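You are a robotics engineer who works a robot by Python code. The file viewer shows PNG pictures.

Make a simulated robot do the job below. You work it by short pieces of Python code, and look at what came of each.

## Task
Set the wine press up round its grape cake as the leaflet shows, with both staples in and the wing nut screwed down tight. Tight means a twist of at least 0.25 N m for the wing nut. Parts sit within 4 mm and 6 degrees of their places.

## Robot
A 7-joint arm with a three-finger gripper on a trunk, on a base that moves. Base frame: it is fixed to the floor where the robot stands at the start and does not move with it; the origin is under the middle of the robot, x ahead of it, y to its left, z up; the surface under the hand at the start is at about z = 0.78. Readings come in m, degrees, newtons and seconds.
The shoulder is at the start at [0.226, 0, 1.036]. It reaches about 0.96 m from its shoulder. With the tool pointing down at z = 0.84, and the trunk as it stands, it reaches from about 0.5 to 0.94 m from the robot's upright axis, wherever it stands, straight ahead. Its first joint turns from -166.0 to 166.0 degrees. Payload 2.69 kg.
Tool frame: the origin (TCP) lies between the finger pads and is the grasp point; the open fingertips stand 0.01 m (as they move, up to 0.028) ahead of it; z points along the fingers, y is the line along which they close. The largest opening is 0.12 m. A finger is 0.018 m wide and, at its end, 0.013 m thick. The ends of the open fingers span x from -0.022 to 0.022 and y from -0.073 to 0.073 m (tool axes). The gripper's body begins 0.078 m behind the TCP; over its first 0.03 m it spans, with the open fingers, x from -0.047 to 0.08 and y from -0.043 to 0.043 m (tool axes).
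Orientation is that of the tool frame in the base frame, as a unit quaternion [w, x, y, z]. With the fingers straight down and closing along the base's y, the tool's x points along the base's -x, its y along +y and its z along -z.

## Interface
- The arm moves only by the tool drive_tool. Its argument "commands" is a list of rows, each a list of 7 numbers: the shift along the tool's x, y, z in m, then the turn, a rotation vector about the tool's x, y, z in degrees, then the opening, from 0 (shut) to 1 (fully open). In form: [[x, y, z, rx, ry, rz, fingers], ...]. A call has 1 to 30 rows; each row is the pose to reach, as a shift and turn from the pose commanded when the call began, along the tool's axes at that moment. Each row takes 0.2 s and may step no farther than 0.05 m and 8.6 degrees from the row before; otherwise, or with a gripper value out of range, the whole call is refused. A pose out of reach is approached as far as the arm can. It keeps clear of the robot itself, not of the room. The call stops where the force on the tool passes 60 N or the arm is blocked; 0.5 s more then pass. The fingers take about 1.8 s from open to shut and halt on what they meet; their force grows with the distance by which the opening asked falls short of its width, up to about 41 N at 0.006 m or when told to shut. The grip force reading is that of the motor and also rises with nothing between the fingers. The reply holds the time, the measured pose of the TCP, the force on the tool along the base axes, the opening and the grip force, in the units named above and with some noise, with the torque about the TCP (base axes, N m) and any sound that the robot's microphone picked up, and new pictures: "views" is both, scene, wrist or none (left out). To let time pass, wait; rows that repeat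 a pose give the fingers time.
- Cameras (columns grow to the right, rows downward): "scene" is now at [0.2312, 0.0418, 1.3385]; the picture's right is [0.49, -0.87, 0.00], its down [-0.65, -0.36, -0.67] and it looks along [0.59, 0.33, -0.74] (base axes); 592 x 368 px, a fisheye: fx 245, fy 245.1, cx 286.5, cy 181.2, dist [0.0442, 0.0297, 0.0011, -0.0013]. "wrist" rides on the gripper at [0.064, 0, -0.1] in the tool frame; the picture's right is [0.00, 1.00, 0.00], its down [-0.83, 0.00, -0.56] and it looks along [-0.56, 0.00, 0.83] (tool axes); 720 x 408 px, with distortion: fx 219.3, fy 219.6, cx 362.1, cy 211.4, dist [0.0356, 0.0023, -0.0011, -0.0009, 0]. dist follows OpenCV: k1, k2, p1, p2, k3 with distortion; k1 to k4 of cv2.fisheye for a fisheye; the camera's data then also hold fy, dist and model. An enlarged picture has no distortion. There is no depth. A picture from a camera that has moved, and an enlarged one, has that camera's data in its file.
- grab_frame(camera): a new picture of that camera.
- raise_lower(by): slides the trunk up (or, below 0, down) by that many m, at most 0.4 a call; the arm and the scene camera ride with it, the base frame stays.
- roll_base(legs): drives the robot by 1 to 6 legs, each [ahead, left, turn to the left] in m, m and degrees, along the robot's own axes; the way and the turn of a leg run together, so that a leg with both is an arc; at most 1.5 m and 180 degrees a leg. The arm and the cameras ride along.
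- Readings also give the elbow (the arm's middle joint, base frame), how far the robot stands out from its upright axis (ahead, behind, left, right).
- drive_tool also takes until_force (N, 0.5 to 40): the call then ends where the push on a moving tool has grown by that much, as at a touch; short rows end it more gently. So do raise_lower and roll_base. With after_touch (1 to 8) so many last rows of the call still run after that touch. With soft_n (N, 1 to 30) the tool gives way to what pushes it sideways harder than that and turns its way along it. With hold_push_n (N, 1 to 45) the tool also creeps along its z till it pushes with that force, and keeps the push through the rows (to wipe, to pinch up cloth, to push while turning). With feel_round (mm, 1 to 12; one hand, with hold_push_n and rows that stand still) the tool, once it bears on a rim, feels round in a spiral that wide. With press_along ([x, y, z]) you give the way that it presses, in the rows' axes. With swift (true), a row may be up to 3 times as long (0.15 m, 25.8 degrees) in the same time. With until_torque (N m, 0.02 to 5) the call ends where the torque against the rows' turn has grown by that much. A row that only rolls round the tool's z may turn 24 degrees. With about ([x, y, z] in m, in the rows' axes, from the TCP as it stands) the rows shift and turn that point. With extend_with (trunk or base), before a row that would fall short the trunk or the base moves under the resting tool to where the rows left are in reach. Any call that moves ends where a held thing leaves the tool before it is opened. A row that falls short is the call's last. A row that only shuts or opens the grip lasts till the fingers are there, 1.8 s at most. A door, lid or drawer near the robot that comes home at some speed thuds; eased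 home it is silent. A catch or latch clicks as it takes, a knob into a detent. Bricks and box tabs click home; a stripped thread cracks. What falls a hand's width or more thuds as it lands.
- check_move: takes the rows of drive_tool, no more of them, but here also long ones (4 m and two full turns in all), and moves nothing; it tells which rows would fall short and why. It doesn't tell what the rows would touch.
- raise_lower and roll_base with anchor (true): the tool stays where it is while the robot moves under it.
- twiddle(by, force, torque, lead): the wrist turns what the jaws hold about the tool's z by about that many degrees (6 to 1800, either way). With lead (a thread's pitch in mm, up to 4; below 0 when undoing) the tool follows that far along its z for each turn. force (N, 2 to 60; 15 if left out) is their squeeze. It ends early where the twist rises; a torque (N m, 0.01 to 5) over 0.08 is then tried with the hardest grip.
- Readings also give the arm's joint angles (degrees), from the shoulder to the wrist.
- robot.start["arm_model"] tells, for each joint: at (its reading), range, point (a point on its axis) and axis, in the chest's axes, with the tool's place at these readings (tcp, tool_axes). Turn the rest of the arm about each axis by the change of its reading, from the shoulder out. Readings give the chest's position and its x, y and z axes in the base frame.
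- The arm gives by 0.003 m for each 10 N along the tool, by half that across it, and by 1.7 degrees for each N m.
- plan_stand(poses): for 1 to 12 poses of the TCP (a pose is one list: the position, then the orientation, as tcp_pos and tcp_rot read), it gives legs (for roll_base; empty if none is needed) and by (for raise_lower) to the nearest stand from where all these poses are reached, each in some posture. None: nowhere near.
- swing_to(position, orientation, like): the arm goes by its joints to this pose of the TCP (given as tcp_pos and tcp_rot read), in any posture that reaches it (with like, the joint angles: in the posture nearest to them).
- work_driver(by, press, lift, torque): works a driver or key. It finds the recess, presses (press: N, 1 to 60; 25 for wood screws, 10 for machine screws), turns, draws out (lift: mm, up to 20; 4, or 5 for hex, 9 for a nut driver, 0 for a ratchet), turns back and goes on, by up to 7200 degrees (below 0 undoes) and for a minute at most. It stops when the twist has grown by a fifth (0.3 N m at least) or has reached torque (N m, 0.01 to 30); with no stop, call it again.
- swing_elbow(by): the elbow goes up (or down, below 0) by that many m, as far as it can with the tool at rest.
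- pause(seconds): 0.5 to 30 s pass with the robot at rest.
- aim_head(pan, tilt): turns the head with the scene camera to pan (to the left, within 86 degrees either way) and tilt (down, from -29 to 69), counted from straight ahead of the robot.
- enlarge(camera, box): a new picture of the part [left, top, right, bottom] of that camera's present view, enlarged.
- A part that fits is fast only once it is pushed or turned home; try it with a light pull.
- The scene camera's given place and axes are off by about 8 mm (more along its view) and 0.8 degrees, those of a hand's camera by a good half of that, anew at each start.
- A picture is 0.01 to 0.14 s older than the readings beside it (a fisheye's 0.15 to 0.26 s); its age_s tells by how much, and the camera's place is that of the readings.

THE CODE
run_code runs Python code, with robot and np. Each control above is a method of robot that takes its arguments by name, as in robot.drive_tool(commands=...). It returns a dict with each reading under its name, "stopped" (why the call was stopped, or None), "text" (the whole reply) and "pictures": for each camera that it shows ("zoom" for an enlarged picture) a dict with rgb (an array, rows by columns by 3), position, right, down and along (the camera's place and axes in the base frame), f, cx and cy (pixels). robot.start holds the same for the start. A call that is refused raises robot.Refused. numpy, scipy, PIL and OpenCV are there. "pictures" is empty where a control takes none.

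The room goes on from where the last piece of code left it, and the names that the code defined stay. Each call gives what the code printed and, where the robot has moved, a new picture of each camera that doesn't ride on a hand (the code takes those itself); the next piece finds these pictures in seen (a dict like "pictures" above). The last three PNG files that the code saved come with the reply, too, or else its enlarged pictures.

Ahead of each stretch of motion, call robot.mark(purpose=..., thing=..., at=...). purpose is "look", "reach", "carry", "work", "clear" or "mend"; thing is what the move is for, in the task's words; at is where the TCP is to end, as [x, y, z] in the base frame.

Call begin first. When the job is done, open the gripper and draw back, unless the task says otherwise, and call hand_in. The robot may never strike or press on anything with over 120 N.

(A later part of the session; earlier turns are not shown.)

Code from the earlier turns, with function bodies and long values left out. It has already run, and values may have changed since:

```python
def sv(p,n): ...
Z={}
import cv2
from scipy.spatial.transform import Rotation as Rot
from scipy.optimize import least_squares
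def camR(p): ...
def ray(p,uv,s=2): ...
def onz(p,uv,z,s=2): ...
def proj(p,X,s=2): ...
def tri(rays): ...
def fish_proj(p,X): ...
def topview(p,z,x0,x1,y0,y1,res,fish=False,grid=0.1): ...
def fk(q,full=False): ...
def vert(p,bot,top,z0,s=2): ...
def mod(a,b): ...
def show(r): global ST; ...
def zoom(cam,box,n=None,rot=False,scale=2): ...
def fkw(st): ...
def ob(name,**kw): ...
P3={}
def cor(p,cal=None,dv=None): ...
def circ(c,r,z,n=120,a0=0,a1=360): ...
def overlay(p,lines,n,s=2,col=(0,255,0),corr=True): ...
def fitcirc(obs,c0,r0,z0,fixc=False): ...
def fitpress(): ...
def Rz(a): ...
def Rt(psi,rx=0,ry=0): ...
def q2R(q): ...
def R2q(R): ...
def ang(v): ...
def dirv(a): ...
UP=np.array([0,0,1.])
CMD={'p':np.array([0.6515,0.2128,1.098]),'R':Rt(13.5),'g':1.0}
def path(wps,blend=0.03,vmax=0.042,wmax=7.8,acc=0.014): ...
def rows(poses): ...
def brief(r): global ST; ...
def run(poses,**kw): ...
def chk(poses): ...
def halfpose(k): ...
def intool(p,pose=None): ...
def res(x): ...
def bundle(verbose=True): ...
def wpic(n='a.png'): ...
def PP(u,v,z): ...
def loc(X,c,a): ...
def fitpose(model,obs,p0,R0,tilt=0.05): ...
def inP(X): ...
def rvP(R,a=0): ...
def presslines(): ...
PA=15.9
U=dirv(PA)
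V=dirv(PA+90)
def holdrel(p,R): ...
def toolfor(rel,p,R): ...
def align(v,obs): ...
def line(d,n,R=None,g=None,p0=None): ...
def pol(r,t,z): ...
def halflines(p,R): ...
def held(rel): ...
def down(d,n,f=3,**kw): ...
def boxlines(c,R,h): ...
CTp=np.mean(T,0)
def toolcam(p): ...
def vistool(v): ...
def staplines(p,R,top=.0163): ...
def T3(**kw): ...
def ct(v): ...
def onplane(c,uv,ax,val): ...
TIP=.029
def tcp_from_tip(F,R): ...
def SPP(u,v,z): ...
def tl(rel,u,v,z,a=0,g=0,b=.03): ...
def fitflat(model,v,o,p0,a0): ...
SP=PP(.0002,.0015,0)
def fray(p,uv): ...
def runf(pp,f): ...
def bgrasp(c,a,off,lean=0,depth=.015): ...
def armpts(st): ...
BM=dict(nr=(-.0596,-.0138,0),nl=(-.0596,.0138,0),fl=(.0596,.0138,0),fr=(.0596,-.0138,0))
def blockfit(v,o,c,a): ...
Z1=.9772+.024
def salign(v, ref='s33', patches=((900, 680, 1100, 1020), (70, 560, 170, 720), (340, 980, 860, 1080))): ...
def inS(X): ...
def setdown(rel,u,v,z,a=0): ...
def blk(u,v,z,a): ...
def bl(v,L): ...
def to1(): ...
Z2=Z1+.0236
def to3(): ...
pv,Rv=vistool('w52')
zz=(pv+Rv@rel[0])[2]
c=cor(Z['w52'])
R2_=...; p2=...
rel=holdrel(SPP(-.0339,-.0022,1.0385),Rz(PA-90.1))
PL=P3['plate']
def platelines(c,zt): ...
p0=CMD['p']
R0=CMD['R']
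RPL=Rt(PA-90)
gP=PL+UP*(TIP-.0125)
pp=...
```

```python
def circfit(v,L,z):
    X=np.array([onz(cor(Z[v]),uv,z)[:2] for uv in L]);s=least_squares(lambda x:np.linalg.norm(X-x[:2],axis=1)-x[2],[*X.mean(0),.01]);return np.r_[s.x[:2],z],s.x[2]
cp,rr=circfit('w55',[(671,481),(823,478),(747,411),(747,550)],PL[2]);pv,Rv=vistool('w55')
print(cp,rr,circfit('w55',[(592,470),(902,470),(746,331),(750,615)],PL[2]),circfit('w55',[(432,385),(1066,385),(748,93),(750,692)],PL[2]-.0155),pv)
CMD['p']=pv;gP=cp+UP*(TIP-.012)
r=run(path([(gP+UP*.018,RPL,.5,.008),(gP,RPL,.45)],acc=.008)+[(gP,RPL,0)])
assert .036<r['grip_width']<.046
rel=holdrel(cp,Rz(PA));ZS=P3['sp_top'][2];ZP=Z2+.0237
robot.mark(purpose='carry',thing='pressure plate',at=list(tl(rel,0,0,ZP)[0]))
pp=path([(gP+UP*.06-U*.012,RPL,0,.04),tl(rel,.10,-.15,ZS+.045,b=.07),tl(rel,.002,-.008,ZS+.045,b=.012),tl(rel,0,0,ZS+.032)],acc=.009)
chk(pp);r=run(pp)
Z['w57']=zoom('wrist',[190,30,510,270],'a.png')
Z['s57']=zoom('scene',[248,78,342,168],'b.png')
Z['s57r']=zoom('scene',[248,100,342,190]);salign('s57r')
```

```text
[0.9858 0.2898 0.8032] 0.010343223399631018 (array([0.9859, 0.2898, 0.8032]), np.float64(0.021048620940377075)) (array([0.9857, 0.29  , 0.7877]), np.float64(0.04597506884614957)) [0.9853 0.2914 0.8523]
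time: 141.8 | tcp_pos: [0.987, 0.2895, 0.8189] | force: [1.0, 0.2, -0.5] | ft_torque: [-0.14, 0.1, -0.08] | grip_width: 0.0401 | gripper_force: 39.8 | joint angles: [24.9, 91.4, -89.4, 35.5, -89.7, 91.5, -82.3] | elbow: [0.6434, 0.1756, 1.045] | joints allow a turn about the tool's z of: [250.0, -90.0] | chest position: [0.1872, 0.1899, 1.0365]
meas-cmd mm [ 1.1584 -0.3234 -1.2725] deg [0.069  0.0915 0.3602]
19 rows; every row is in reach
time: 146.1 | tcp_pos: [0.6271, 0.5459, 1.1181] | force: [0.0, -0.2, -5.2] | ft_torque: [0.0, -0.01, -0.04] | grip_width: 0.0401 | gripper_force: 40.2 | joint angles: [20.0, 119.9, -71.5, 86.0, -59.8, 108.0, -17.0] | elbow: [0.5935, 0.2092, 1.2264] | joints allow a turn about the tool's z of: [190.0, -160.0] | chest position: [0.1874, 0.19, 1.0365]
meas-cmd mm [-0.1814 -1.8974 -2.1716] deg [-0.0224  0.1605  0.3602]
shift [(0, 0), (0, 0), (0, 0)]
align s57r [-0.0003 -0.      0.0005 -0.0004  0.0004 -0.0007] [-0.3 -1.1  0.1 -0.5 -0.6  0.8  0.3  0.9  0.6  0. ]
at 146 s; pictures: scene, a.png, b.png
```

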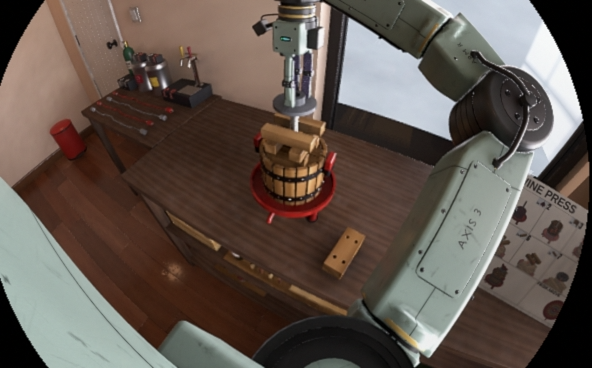

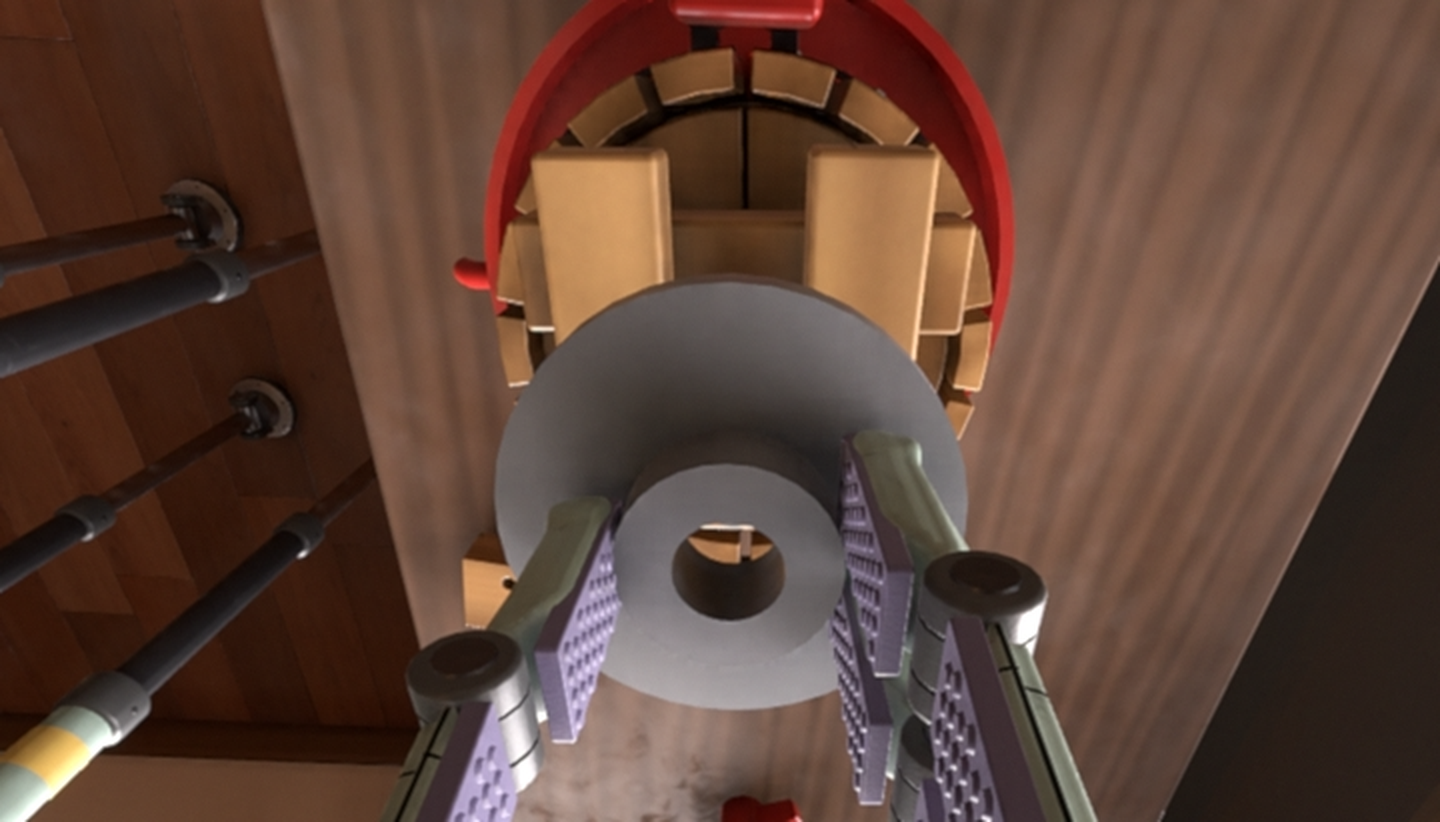

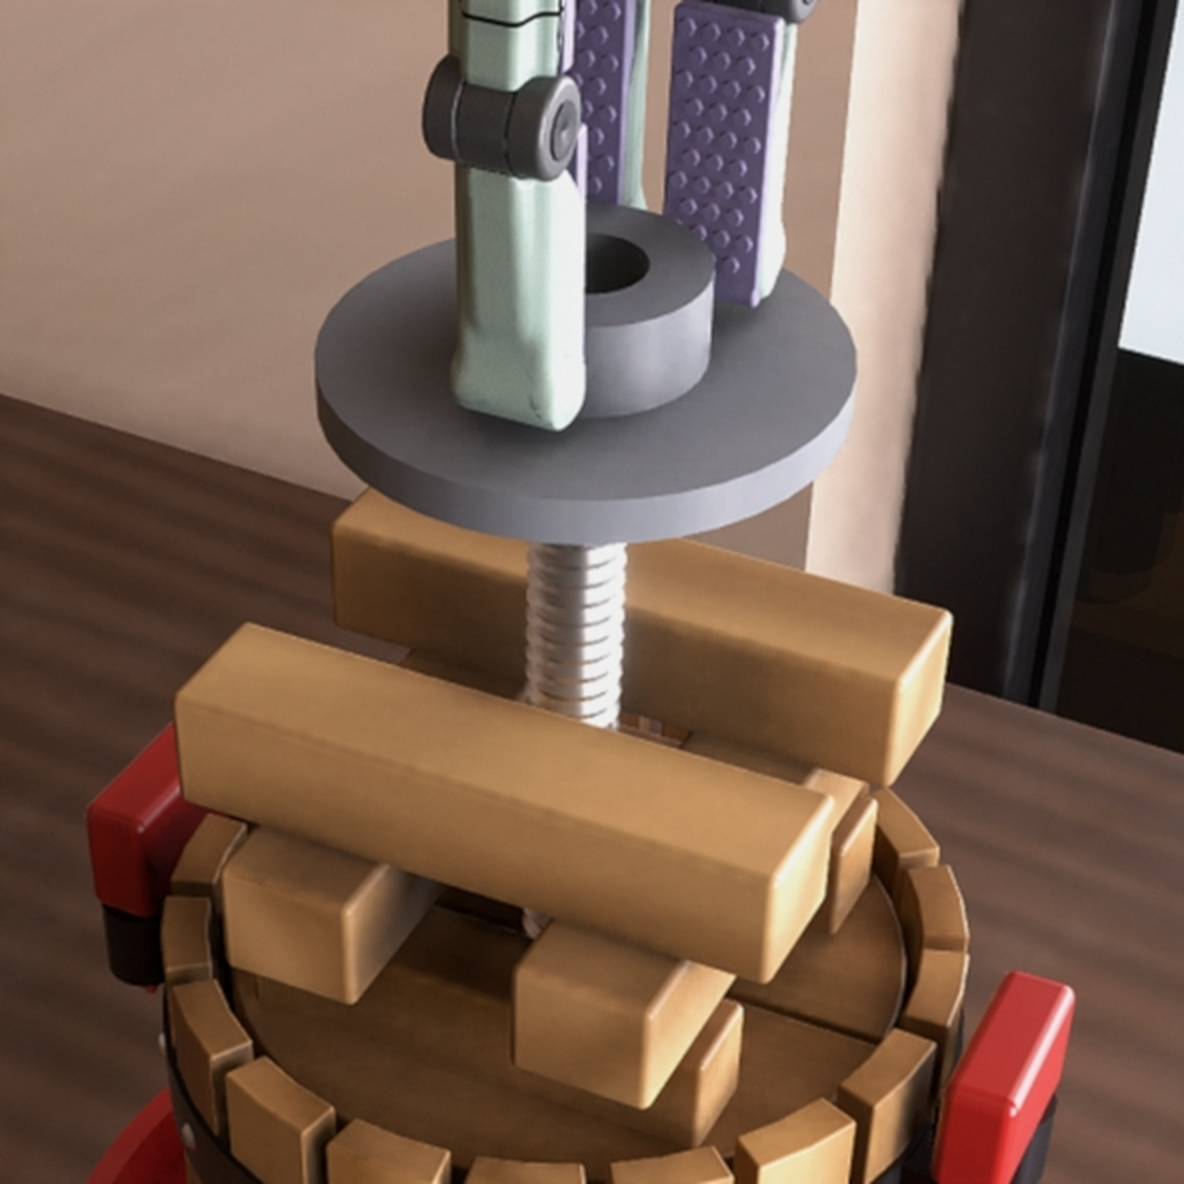

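```python
align('w57',{('A','i',88):(752,92),('A','i',72):(822,109),('A','o',72):(837,70),('B','i',-88):(734,90),('B','i',-72):(663,106),('B','o',-88):(733,48),('A','o',88):(754,50),('B','o',8):(509,387),('A','o',-8):(979,391),('B','o',-12):(498,299),('A','o',12):(992,304)})
def fitrings(obs,p0,tilt=.01):
    def res(x):
        R=Rot.from_rotvec([x[3],x[4],0]).as_matrix();out=[]
        for v,rad,dz,L in obs:
            c=x[:3]+R[:,2]*dz
            for uv in L:
                o,d=ray(cor(Z[v]),uv);X=o+d*((c-o)@R[:,2])/(d@R[:,2]);out.append((np.linalg.norm(X-c)-rad)/.0003)
        return out+[x[3]/tilt,x[4]/tilt]
    s=least_squares(res,[*p0,0,0],x_scale=.001);print(np.round(s.fun,1));return s.x[:3],Rot.from_rotvec([*s.x[3:],0]).as_matrix()
ow=[('w57',.0103,0,[(671,574),(786,574),(728,523),(728,621)]),('w57',.021,0,[(728,464),(650,489),(810,492)]),('w57',.0458,-.0155,[(495,490),(967,490),(730,280),(735,710),(560,345),(905,350)])]
os_=[('s57',.0458,-.0155,[(314,357),(857,365),(590,498),(400,258),(815,293),(400,463),(780,463)]),('s57',.021,0,[(716,265),(610,325),(610,205)])]
p,R=fitrings(ow+os_,held(rel)[0]);print(inS(p),rvP(R@Rz(PA)))
p_,R_=fitrings(ow,held(rel)[0],.003);print(inS(p_))
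pv,Rv=vistool('w57');print('by grasp',inS(pv+Rv@rel[0]),inS(held(rel)[0]))
```

```text
align w57 [-0.0013 -0.0004  0.0009 -0.0007  0.0012 -0.0007] [ 1.1 -1.2  1.3 -2.1 -1.6  0.6 -0.4 -0.2  0.3 -1.3 -0.8  2.7  0.5  1.7 -0.5 -0.3  1.   0.5 -1.8 -0.1  0.1  0. ]
[ 0.6 -0.3 -1.1  0.5 -0.8 -0.6  0.1 -0.8 -0.2  1.  -0.3 -0.2  1.6  0.2  0.2 -0.7 -1.1 -1.9  3.3  2.5  0.7 -3.5  1.1 -0.1  0.7]
[-0.0002 -0.0007  1.101 ] [0.0765 0.4091 0.    ]
[ 0.5 -0.4 -0.9  0.3 -0.7 -0.6  0.2 -0.4 -0.9  0.9 -0.6 -0.1  1.3  0.5  0.2]
[-0.0002 -0.0007  1.1012]
by grasp [-0.0002 -0.0007  1.1009] [-0.     -0.      1.1033]
at 146 s; pictures: none, as the robot has not moved
```

```python
CMD['p']=pv;rel=holdrel(p,Rz(PA))
pp=path([tl(rel,.0004,0,1.097,b=.003),tl(rel,.0003,0,ZP+.003)],vmax=.005,acc=.003)
pp+=line(-UP*.007,5,R=pp[-1][1],p0=pp[-1][0])
r=runf(pp,6);print(inS(held(rel)[0]),ZP)
Z['w58']=zoom('wrist',[190,30,510,270],'a.png')
Z['s58']=zoom('scene',[248,88,342,178],'b.png')
```

```text
time: 148.8 | tcp_pos: [0.6282, 0.5456, 1.079] | force: [1.2, 3.3, -4.1] | ft_torque: [0.05, 0.0, -0.04] | grip_width: 0.0401 | gripper_force: 40.2 | joint angles: [21.5, 116.4, -72.4, 91.5, -62.1, 105.0, -14.9] | elbow: [0.6044, 0.1998, 1.2066] | joints allow a turn about the tool's z of: [190.0, -160.0] | chest position: [0.1874, 0.1902, 1.0369] | stopped in row 11: the force on the tool changed by as much as was asked; the commanded pose now lies on the row's line, as far along as the tool got
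STOPPED stopped in row 11: the force on the tool changed by as much as was asked; the commanded pose now lies on the row's line, as far along as the tool got
meas-cmd mm [0. 0. 0.] deg [0.069  0.0915 0.3602]
[0.0003 0.     1.0624] 1.0485
at 149 s; pictures: scene, a.png, b.png
```

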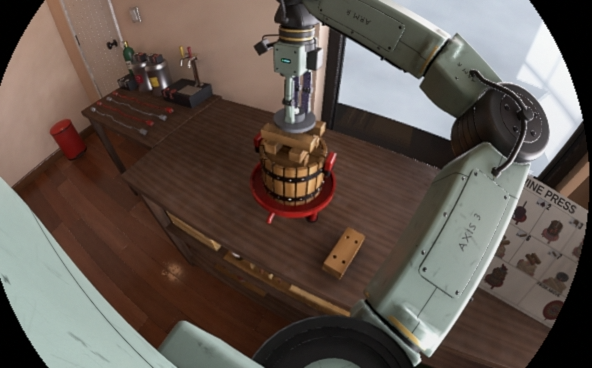

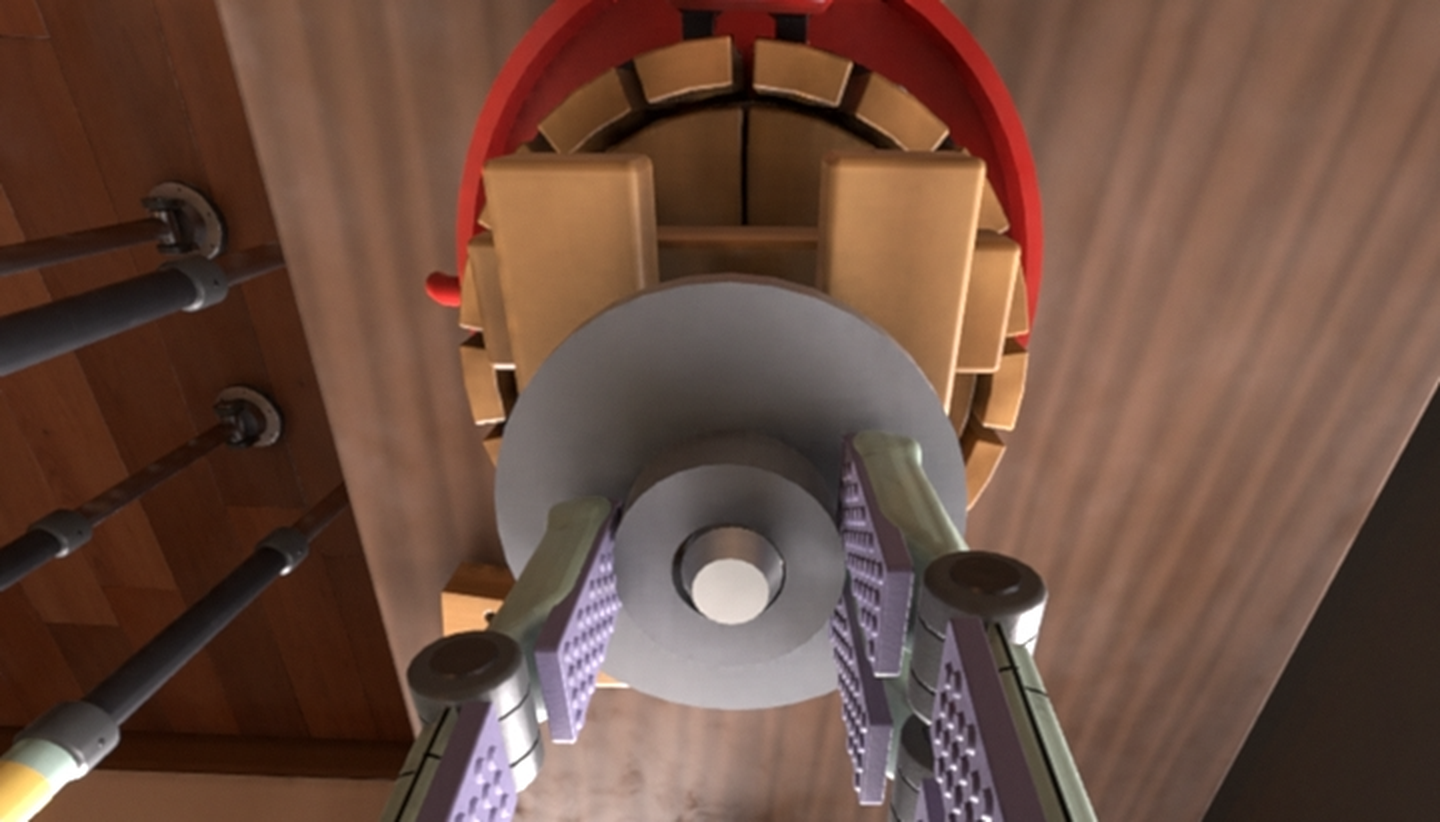

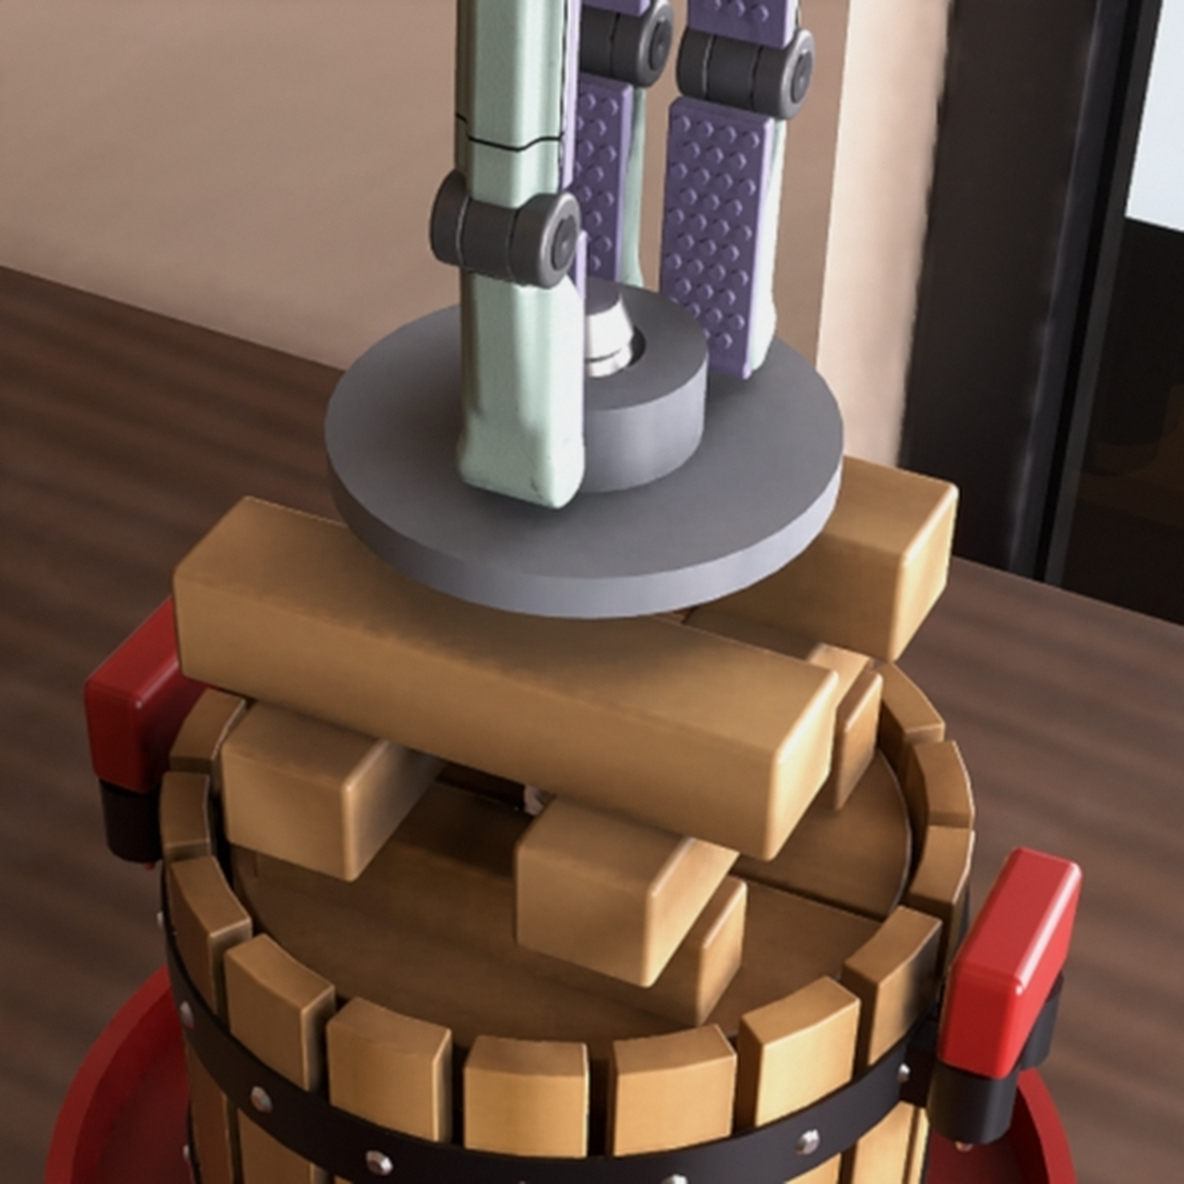

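```python
d=np.array([.0005,.0014,0])
a=line(d-UP*.001,1);b=line(-UP*.01,3,p0=a[-1][0]);c=line(-UP*.007,5,p0=b[-1][0])
r=runf(a+b+c,7);print(inS(held(rel)[0]),ZP)
Z['w59']=zoom('wrist',[190,30,510,270],'a.png')
Z['s59']=zoom('scene',[248,88,342,178],'b.png')
```

```text
time: 151.2 | tcp_pos: [0.6287, 0.5464, 1.0665] | force: [-0.2, -0.2, -2.9] | ft_torque: [-0.01, -0.07, 0.01] | grip_width: 0.0401 | gripper_force: 40.6 | joint angles: [21.6, 115.4, -73.4, 92.8, -63.0, 103.8, -14.6] | elbow: [0.6057, 0.2001, 1.2013] | joints allow a turn about the tool's z of: [190.0, -160.0] | chest position: [0.1873, 0.19, 1.0369] | stopped in row 9: the force on the tool changed by as much as was asked; the commanded pose now lies on the row's line, as far along as the tool got
STOPPED stopped in row 9: the force on the tool changed by as much as was asked; the commanded pose now lies on the row's line, as far along as the tool got
meas-cmd mm [0. 0. 0.] deg [0.069  0.0915 0.3602]
[0.0012 0.0012 1.049 ] 1.0485
at 151 s; pictures: scene, a.png, b.png
```

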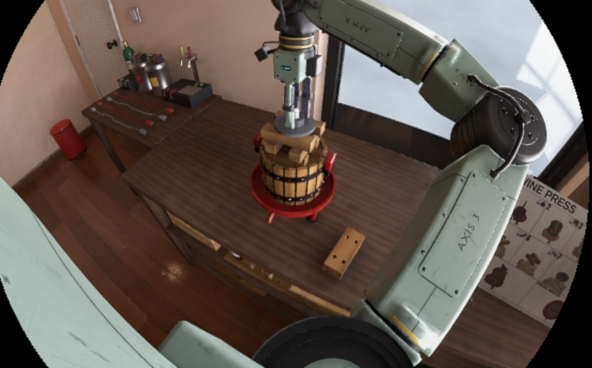

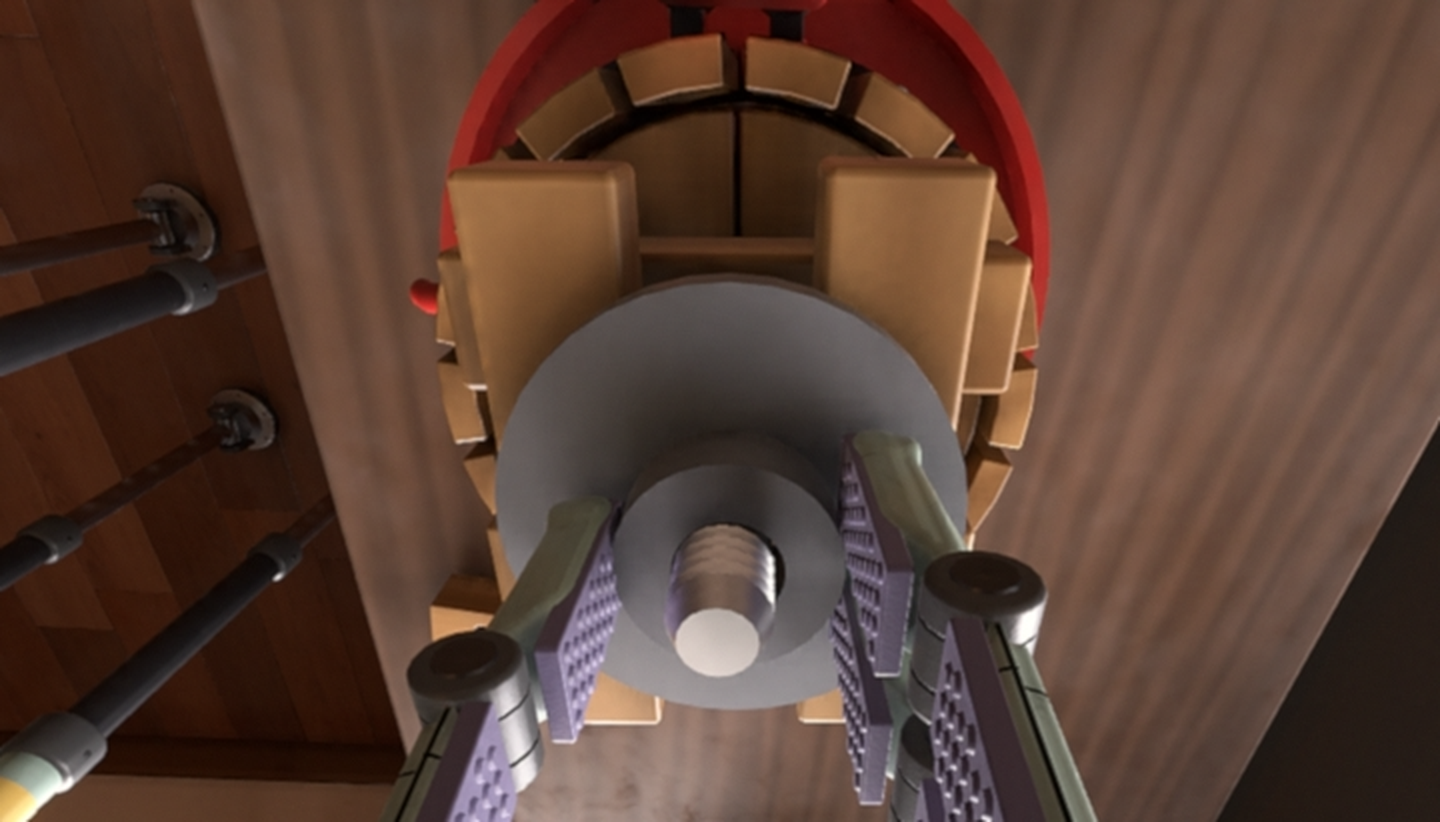

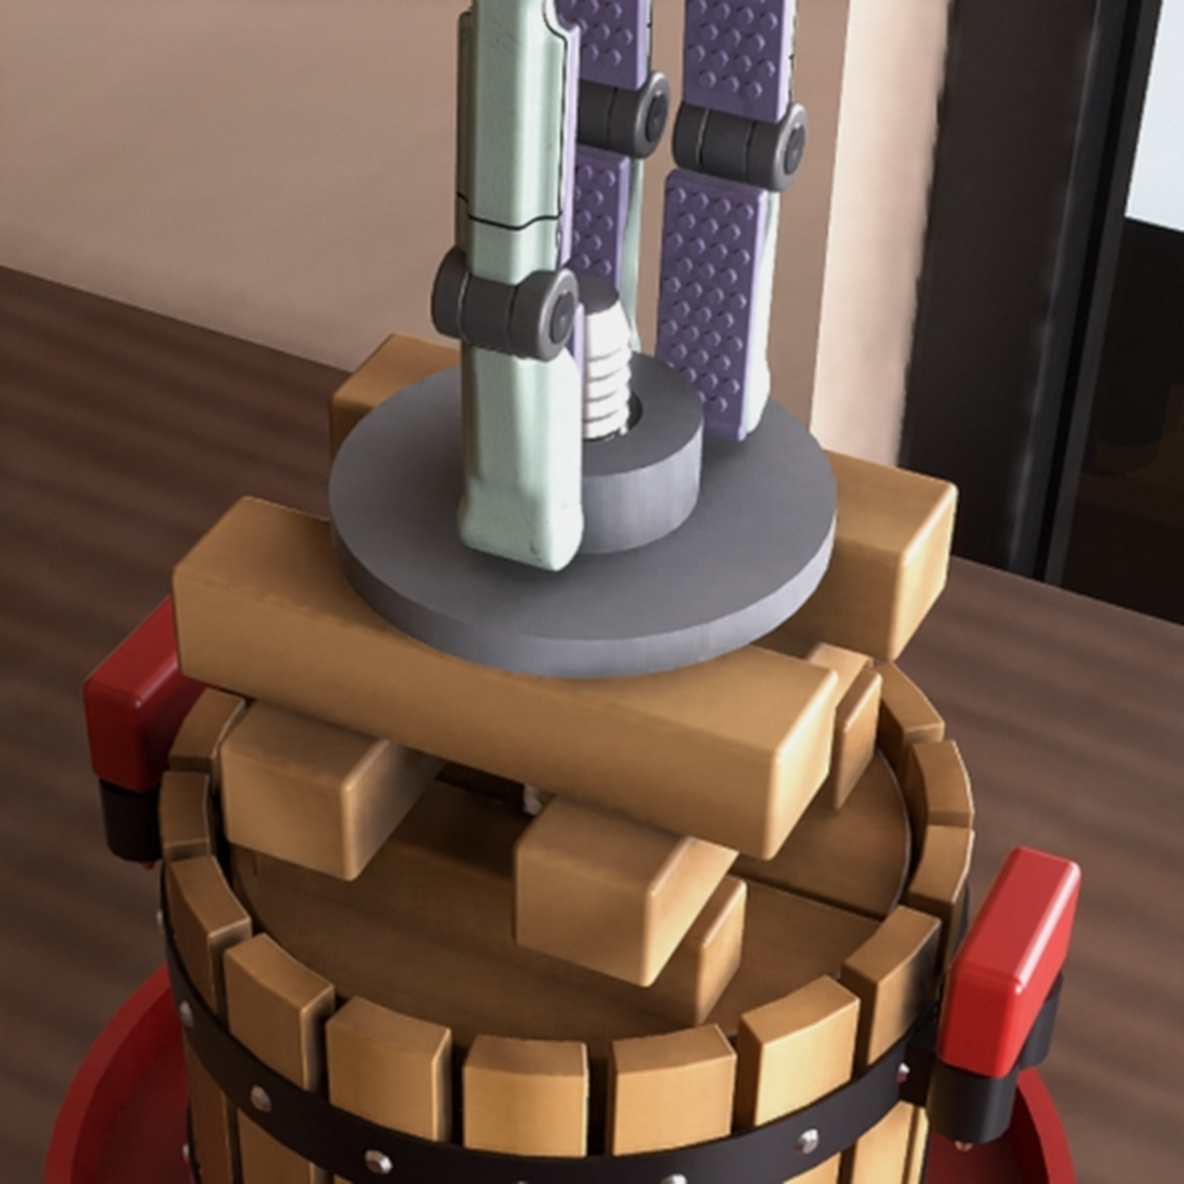

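```python
NT,e=T3(nut=(425,846),s53n=(548,533),w8b=(886,670),w24=(1251,714));print(NT,e)
wa,e=T3(nut=(347,716),s53n=(449,312));print(wa,e,ang(wa-NT),np.linalg.norm((wa-NT)[:2]))
wb=onz(cor(Z['nut']),(519,944),wa[2]);print(wb,ang(wa-wb))
aW=ang(wa-wb)
zs=np.arange(.95,1.055,.0001);c=cor(Z['s14']);tw=(c['position']-SP)*[1,1,0];tw/=np.linalg.norm(tw)
zs=zs[zs<1.03];uv=proj(c,SP+tw*.009+np.outer(zs,UP),1).astype(np.float32)
sig=cv2.remap(cv2.cvtColor(Z['s14']['rgb'],cv2.COLOR_RGB2GRAY).astype(np.float32),uv[:,0][None],uv[:,1][None],cv2.INTER_LINEAR)[0];sig-=sig.mean()
ps=np.arange(.003,.007,.00002);print('pitch',ps[np.argmax([abs((sig*np.exp(2j*np.pi*zs/q)).sum()) for q in ps])])
gN=NT+UP*(TIP-.02);p0=CMD['p']-UP*.0005;R0=CMD['R']
def toN(psi): return path([(p0+UP*.05,R0,.42,.02),(p0+UP*.05-V*.11+U*.005,Rt(PA-90+(psi-PA+90)*.25),.45,.05),(gN+UP*.12+V*.02,Rt(psi),.48,.06),(gN+UP*.045,Rt(psi),.48)])
for psi in(aW,aW-180): chk(toN(psi)+[(gN,Rt(psi),.4)])
```

```text
[0.7373 0.141  0.8083] 0.0009
[0.7565 0.1712 0.8234] 0.0006 57.626492800593994 0.035850717380340145
[0.7047 0.1086 0.8234] 50.44585676870153
pitch 0.004000000000000003
23 rows; would fall short: row 19, 20, 21, 22, 23 (row 19: joint 6, 7 at its end (1 is at the shoulder); short by 0.017 m and 3.0 degrees; another posture of the arm reaches the last pose; with extend_with the robot looks for a place from which the rows are in reach)
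18 rows; every row is in reach
at 151 s; pictures: scene
```

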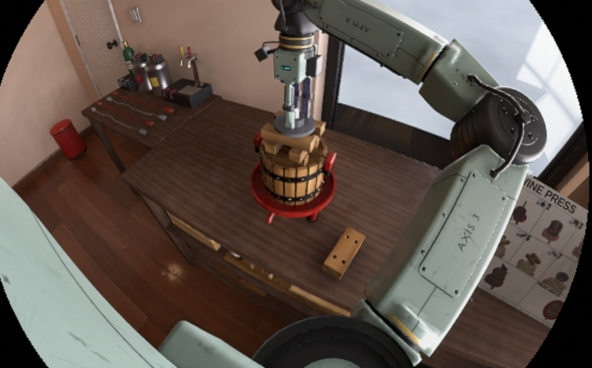

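```python
robot.mark(purpose='clear',thing='pressure plate',at=list(p0+UP*.05))
r=run([(p0,R0,.42)])
CMD['R']=Rz(.25)@CMD['R'];R0=CMD['R']
robot.mark(purpose='reach',thing='wing nut',at=list(gN))
r=run(toN(aW-180))
Z['w61']=zoom('wrist',[230,70,470,260],'a.png')
Z['s61']=zoom('scene',[248,100,342,190],'b.png');salign('s61')
```

```text
time: 151.8 | tcp_pos: [0.6288, 0.5465, 1.0665] | force: [1.0, 0.4, 0.4] | ft_torque: [-0.02, 0.03, 0.03] | grip_width: 0.0509 | gripper_force: 0.0 | joint angles: [21.6, 115.3, -73.4, 92.8, -63.1, 103.8, -14.6] | elbow: [0.6057, 0.2001, 1.2013] | joints allow a turn about the tool's z of: [190.0, -160.0] | chest position: [0.1872, 0.1899, 1.037]
meas-cmd mm [ 0.6885 -2.7964  1.0794] deg [0.069  0.0915 0.3602]
time: 155.6 | tcp_pos: [0.7357, 0.1352, 0.8628] | force: [-0.6, 0.3, 0.8] | ft_torque: [-0.02, 0.0, -0.02] | grip_width: 0.0569 | gripper_force: 0.0 | joint angles: [79.3, 95.3, -84.3, 111.7, -82.9, 93.2, -4.1] | elbow: [0.4635, -0.0968, 1.0741] | joints allow a turn about the tool's z of: [180.0, -160.0] | chest position: [0.1872, 0.1898, 1.037]
meas-cmd mm [-1.595  -5.7709  0.5079] deg [ 0.1525 -0.0548  0.1211]
shift [(0, 2), (1, 2), (0, 2)]
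align s61 [-0.0002  0.0001  0.0003 -0.0003  0.0003 -0.0007] [-0.3 -0.7 -0.  -0.7 -0.6  0.7  0.4  0.9  0.6 -0. ]
at 156 s; pictures: scene, a.png, b.png
```

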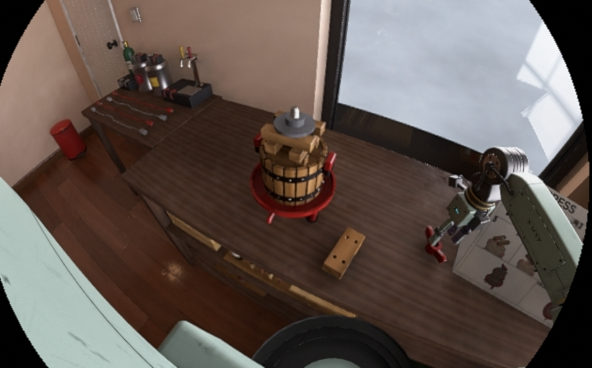

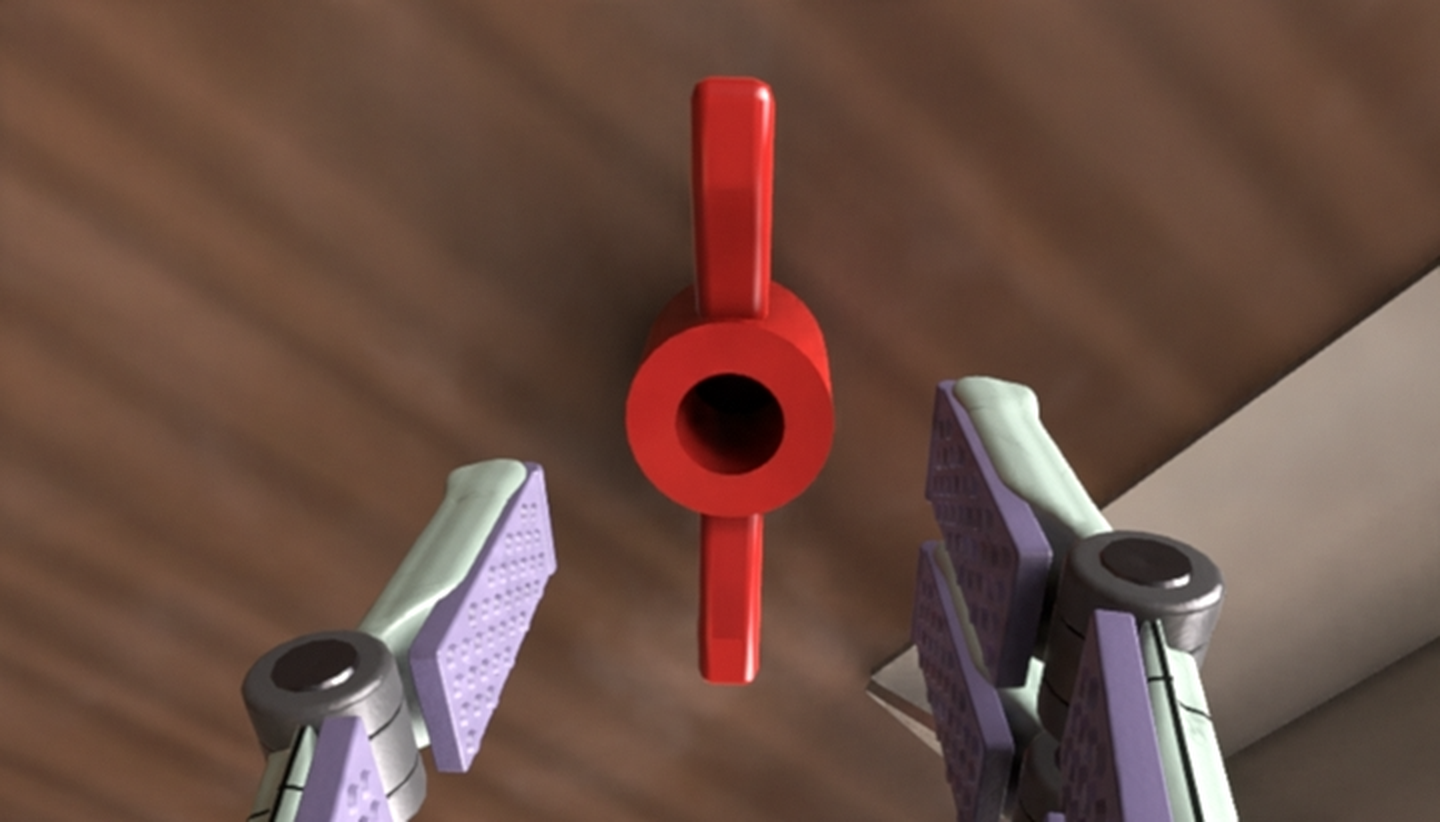

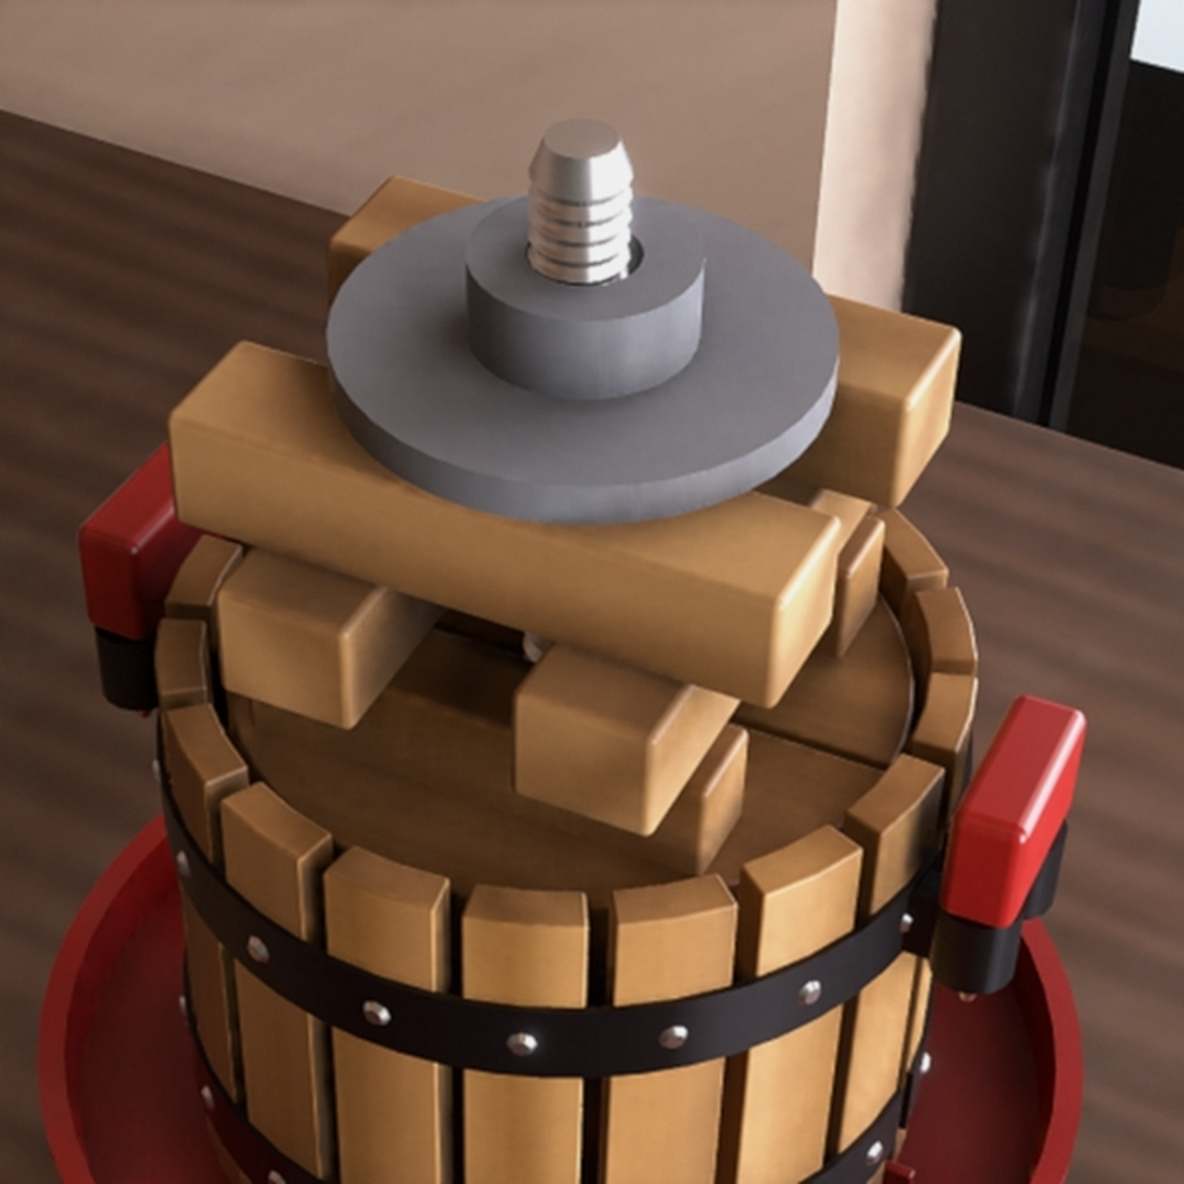

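```python
CTp=CTp+np.array([.0012,.0002,0])
cn,rr=circfit('w61',[(676,424),(785,424),(730,373),(730,475)],NT[2]);pv,Rv=vistool('w61')
c=cor(Z['w61']);aW=ang(onz(c,(733,100),.8234)-onz(c,(729,665),.8234))
print(cn,rr,circfit('w61',[(626,420),(835,420),(730,321),(730,518)],NT[2]),pv,aW)
CMD['p']=pv;RN=Rt(aW-180);gN=cn+UP*(TIP-.021)
r=run(path([(gN+UP*.03,RN,.46,.008),(gN,RN,.39)],acc=.008)+[(gN,RN,0)])
assert .03<r['grip_width']<.04
Z['w62']=zoom('wrist',[230,70,470,290],'c.png')
zN=ZS+.030+.008
robot.mark(purpose='carry',thing='wing nut',at=list(SPP(0,0,zN)))
pp=path([(gN+UP*.06+V*.01,RN,0,.04),(SPP(.0,-.26,1.03),Rt(-65),0,.08),(SPP(0,-.09,zN+.025),Rt(15),0,.08),(SPP(0,0,zN+.022),Rt(70),0,.012),(SPP(0,0,zN+.008),Rt(70),0)],acc=.012,wmax=8.4)
chk(pp)
```

```text
[0.7359 0.1399 0.8083] 0.009624190086001358 (array([0.7359, 0.1399, 0.8083]), np.float64(0.018481133452713544)) [0.7351 0.1362 0.8657] 48.77662754871057
time: 157.8 | tcp_pos: [0.7404, 0.144, 0.8121] | force: [-0.9, 0.6, 0.8] | ft_torque: [0.0, 0.01, -0.04] | grip_width: 0.0343 | gripper_force: 40.4 | joint angles: [78.0, 92.2, -89.8, 112.0, -88.1, 89.5, -1.5] | elbow: [0.4715, -0.0968, 1.0494] | joints allow a turn about the tool's z of: [170.0, -170.0] | chest position: [0.1871, 0.1899, 1.037]
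meas-cmd mm [ 4.5414  4.0708 -4.1921] deg [-0.2088 -0.0947  0.1492]
29 rows; would fall short: row 25, 26, 27, 28, 29 (row 25: joint 2, 7 at its end (1 is at the shoulder); short by 0.002 m and 40.0 degrees; another posture of the arm reaches the last pose; with extend_with the robot looks for a place from which the rows are in reach)
at 158 s; pictures: scene, c.png
```

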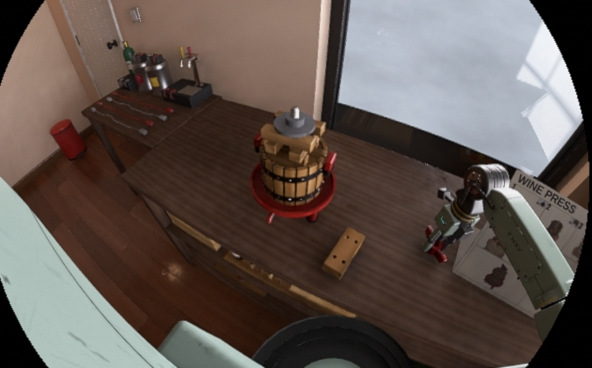

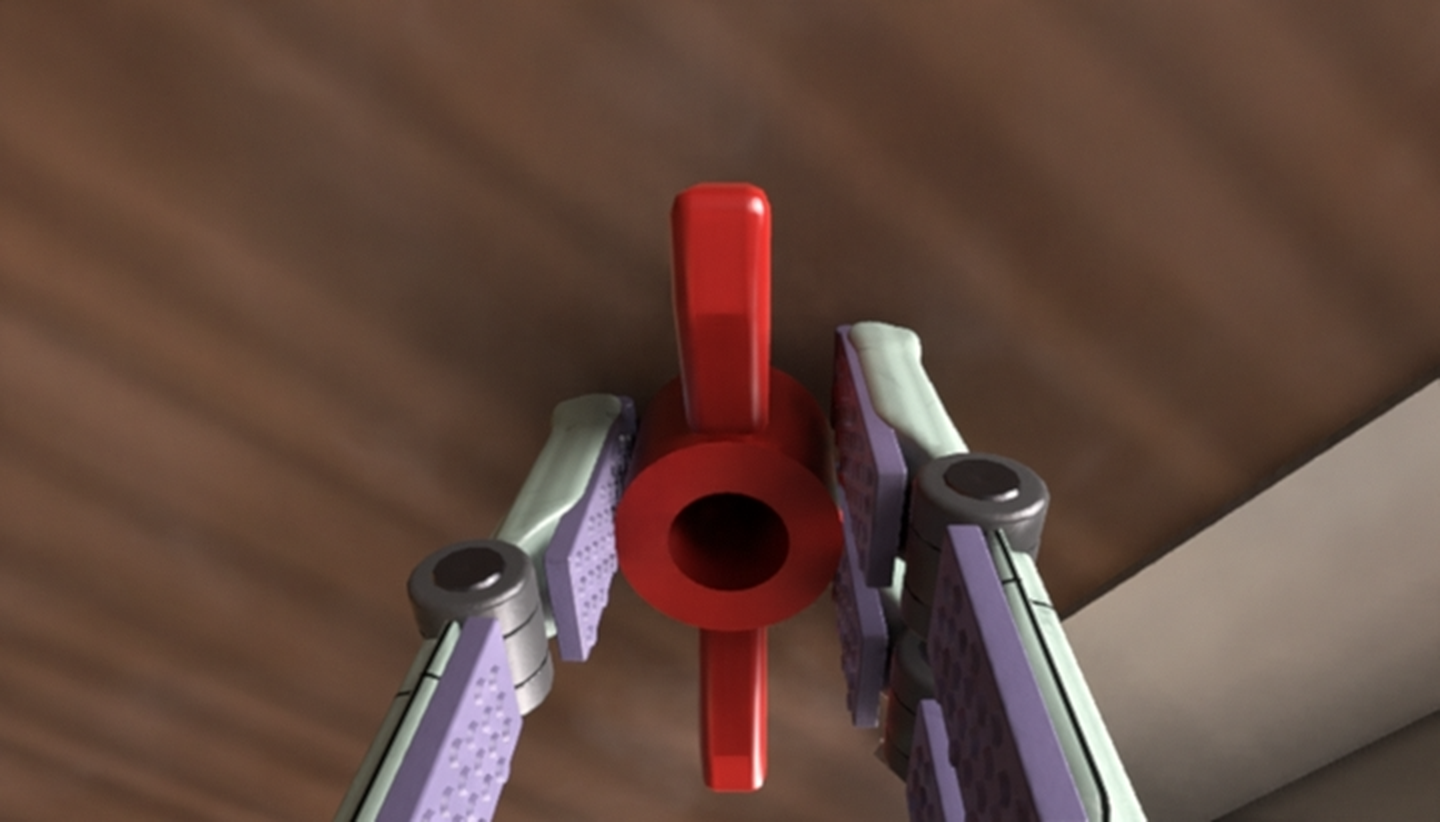

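```python
def rows(poses):
    out=[];prev=np.zeros(3)
    for p,R,g in poses:
        v=np.degrees(Rot.from_matrix(CMD['R'].T@R).as_rotvec());n=np.linalg.norm(v)
        ax=v/n if n>1e-6 else (prev/np.linalg.norm(prev) if np.linalg.norm(prev)>1 else np.zeros(3))
        v=min([v+k*360*ax for k in(0,-1,1)],key=lambda w:np.linalg.norm(w-prev));prev=v
        out.append([*map(float,CMD['R'].T@(p-CMD['p'])),*map(float,v),float(g)])
    return out
def nut_in_tool(v,L,rad=.0182):
    c=toolcam(Z[v])
    s=least_squares(lambda x:[np.linalg.norm(onz(c,uv,x[2])[:2]-x[:2])-rad for uv in L],[0,0,.008],x_scale=.001);return s.x
print(nut_in_tool('w62',[(615,535),(842,535),(729,440),(729,631)]),onz(toolcam(Z['w62']),(729,543),.0055))
pv,Rv=vistool('w62');print(pv,fkw(ST)[0],circfit('w62',[(615,535),(842,535),(729,440),(729,631)],NT[2]))
CMD['p']=(pv+np.array(ST['tcp_pos']))/2;gN=CMD['p'].copy()
zN=ZS+.030+(gN[2]-NT[2])
pp=path([(gN+UP*.06+V*.01,RN,0,.04),(SPP(.0,-.26,1.03),Rt(-65),0,.08),(SPP(0,-.09,zN+.025),Rt(15),0,.08),(SPP(0,0,zN+.022),Rt(70),0,.012),(SPP(0,0,zN+.009),Rt(70),0)],acc=.012,wmax=8.4)
chk(pp);print(np.array(rows(pp))[-6:])
```

```text
[-0.0044 -0.      0.0059] [-0.0041  0.0001  0.0055]
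[0.7394 0.1436 0.8126] [0.7405 0.1431 0.813 ] (array([0.7373, 0.1411, 0.8083]), np.float64(0.017921315493326692))
29 rows; every row is in reach
[[   0.2063   -0.3149   -0.3164   -0.       -0.     -175.009     0.    ]
 [   0.2137   -0.3264   -0.316     0.        0.     -183.3437    0.    ]
 [   0.2212   -0.3378   -0.3155    0.        0.     -191.6785    0.    ]
 [   0.2269   -0.3466   -0.3151    0.        0.     -198.1081    0.    ]
 [   0.2294   -0.3506   -0.3093    0.        0.     -201.0119    0.    ]
 [   0.2296   -0.3509   -0.302     0.        0.     -201.2234    0.    ]]
at 158 s; pictures: scene
```

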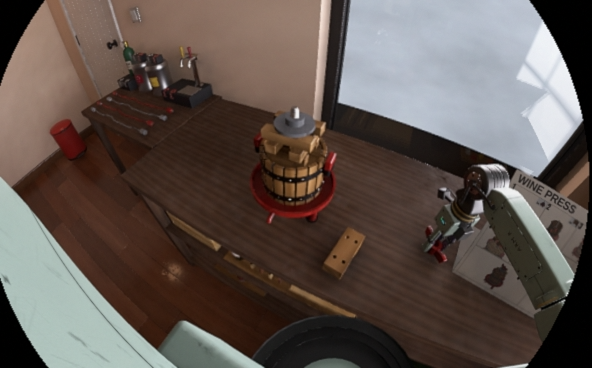

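```python
g=CMD['p']+CMD['R']@np.array([-.0043,0,-.002])
robot.mark(purpose='mend',thing='wing nut',at=list(g))
p0=CMD['p']
r=run([(p0,RN,.34),((p0+g)/2,RN,.34),(g,RN,.34),(g,RN,0)])
Z['w63']=zoom('wrist',[230,70,470,290],'c.png')
```

```text
time: 159.9 | tcp_pos: [0.7363, 0.1388, 0.8151] | force: [0.4, 0.2, 0.0] | ft_torque: [0.01, -0.03, -0.02] | grip_width: 0.0343 | gripper_force: 40.3 | joint angles: [79.0, 92.4, -89.5, 112.7, -87.8, 89.6, -1.8] | elbow: [0.4643, -0.0997, 1.0538] | joints allow a turn about the tool's z of: [170.0, -170.0] | chest position: [0.1872, 0.1899, 1.037]
meas-cmd mm [-0.7721 -1.7851  0.7616] deg [-0.0571 -0.1517  0.1492]
at 160 s; pictures: scene, c.png
```

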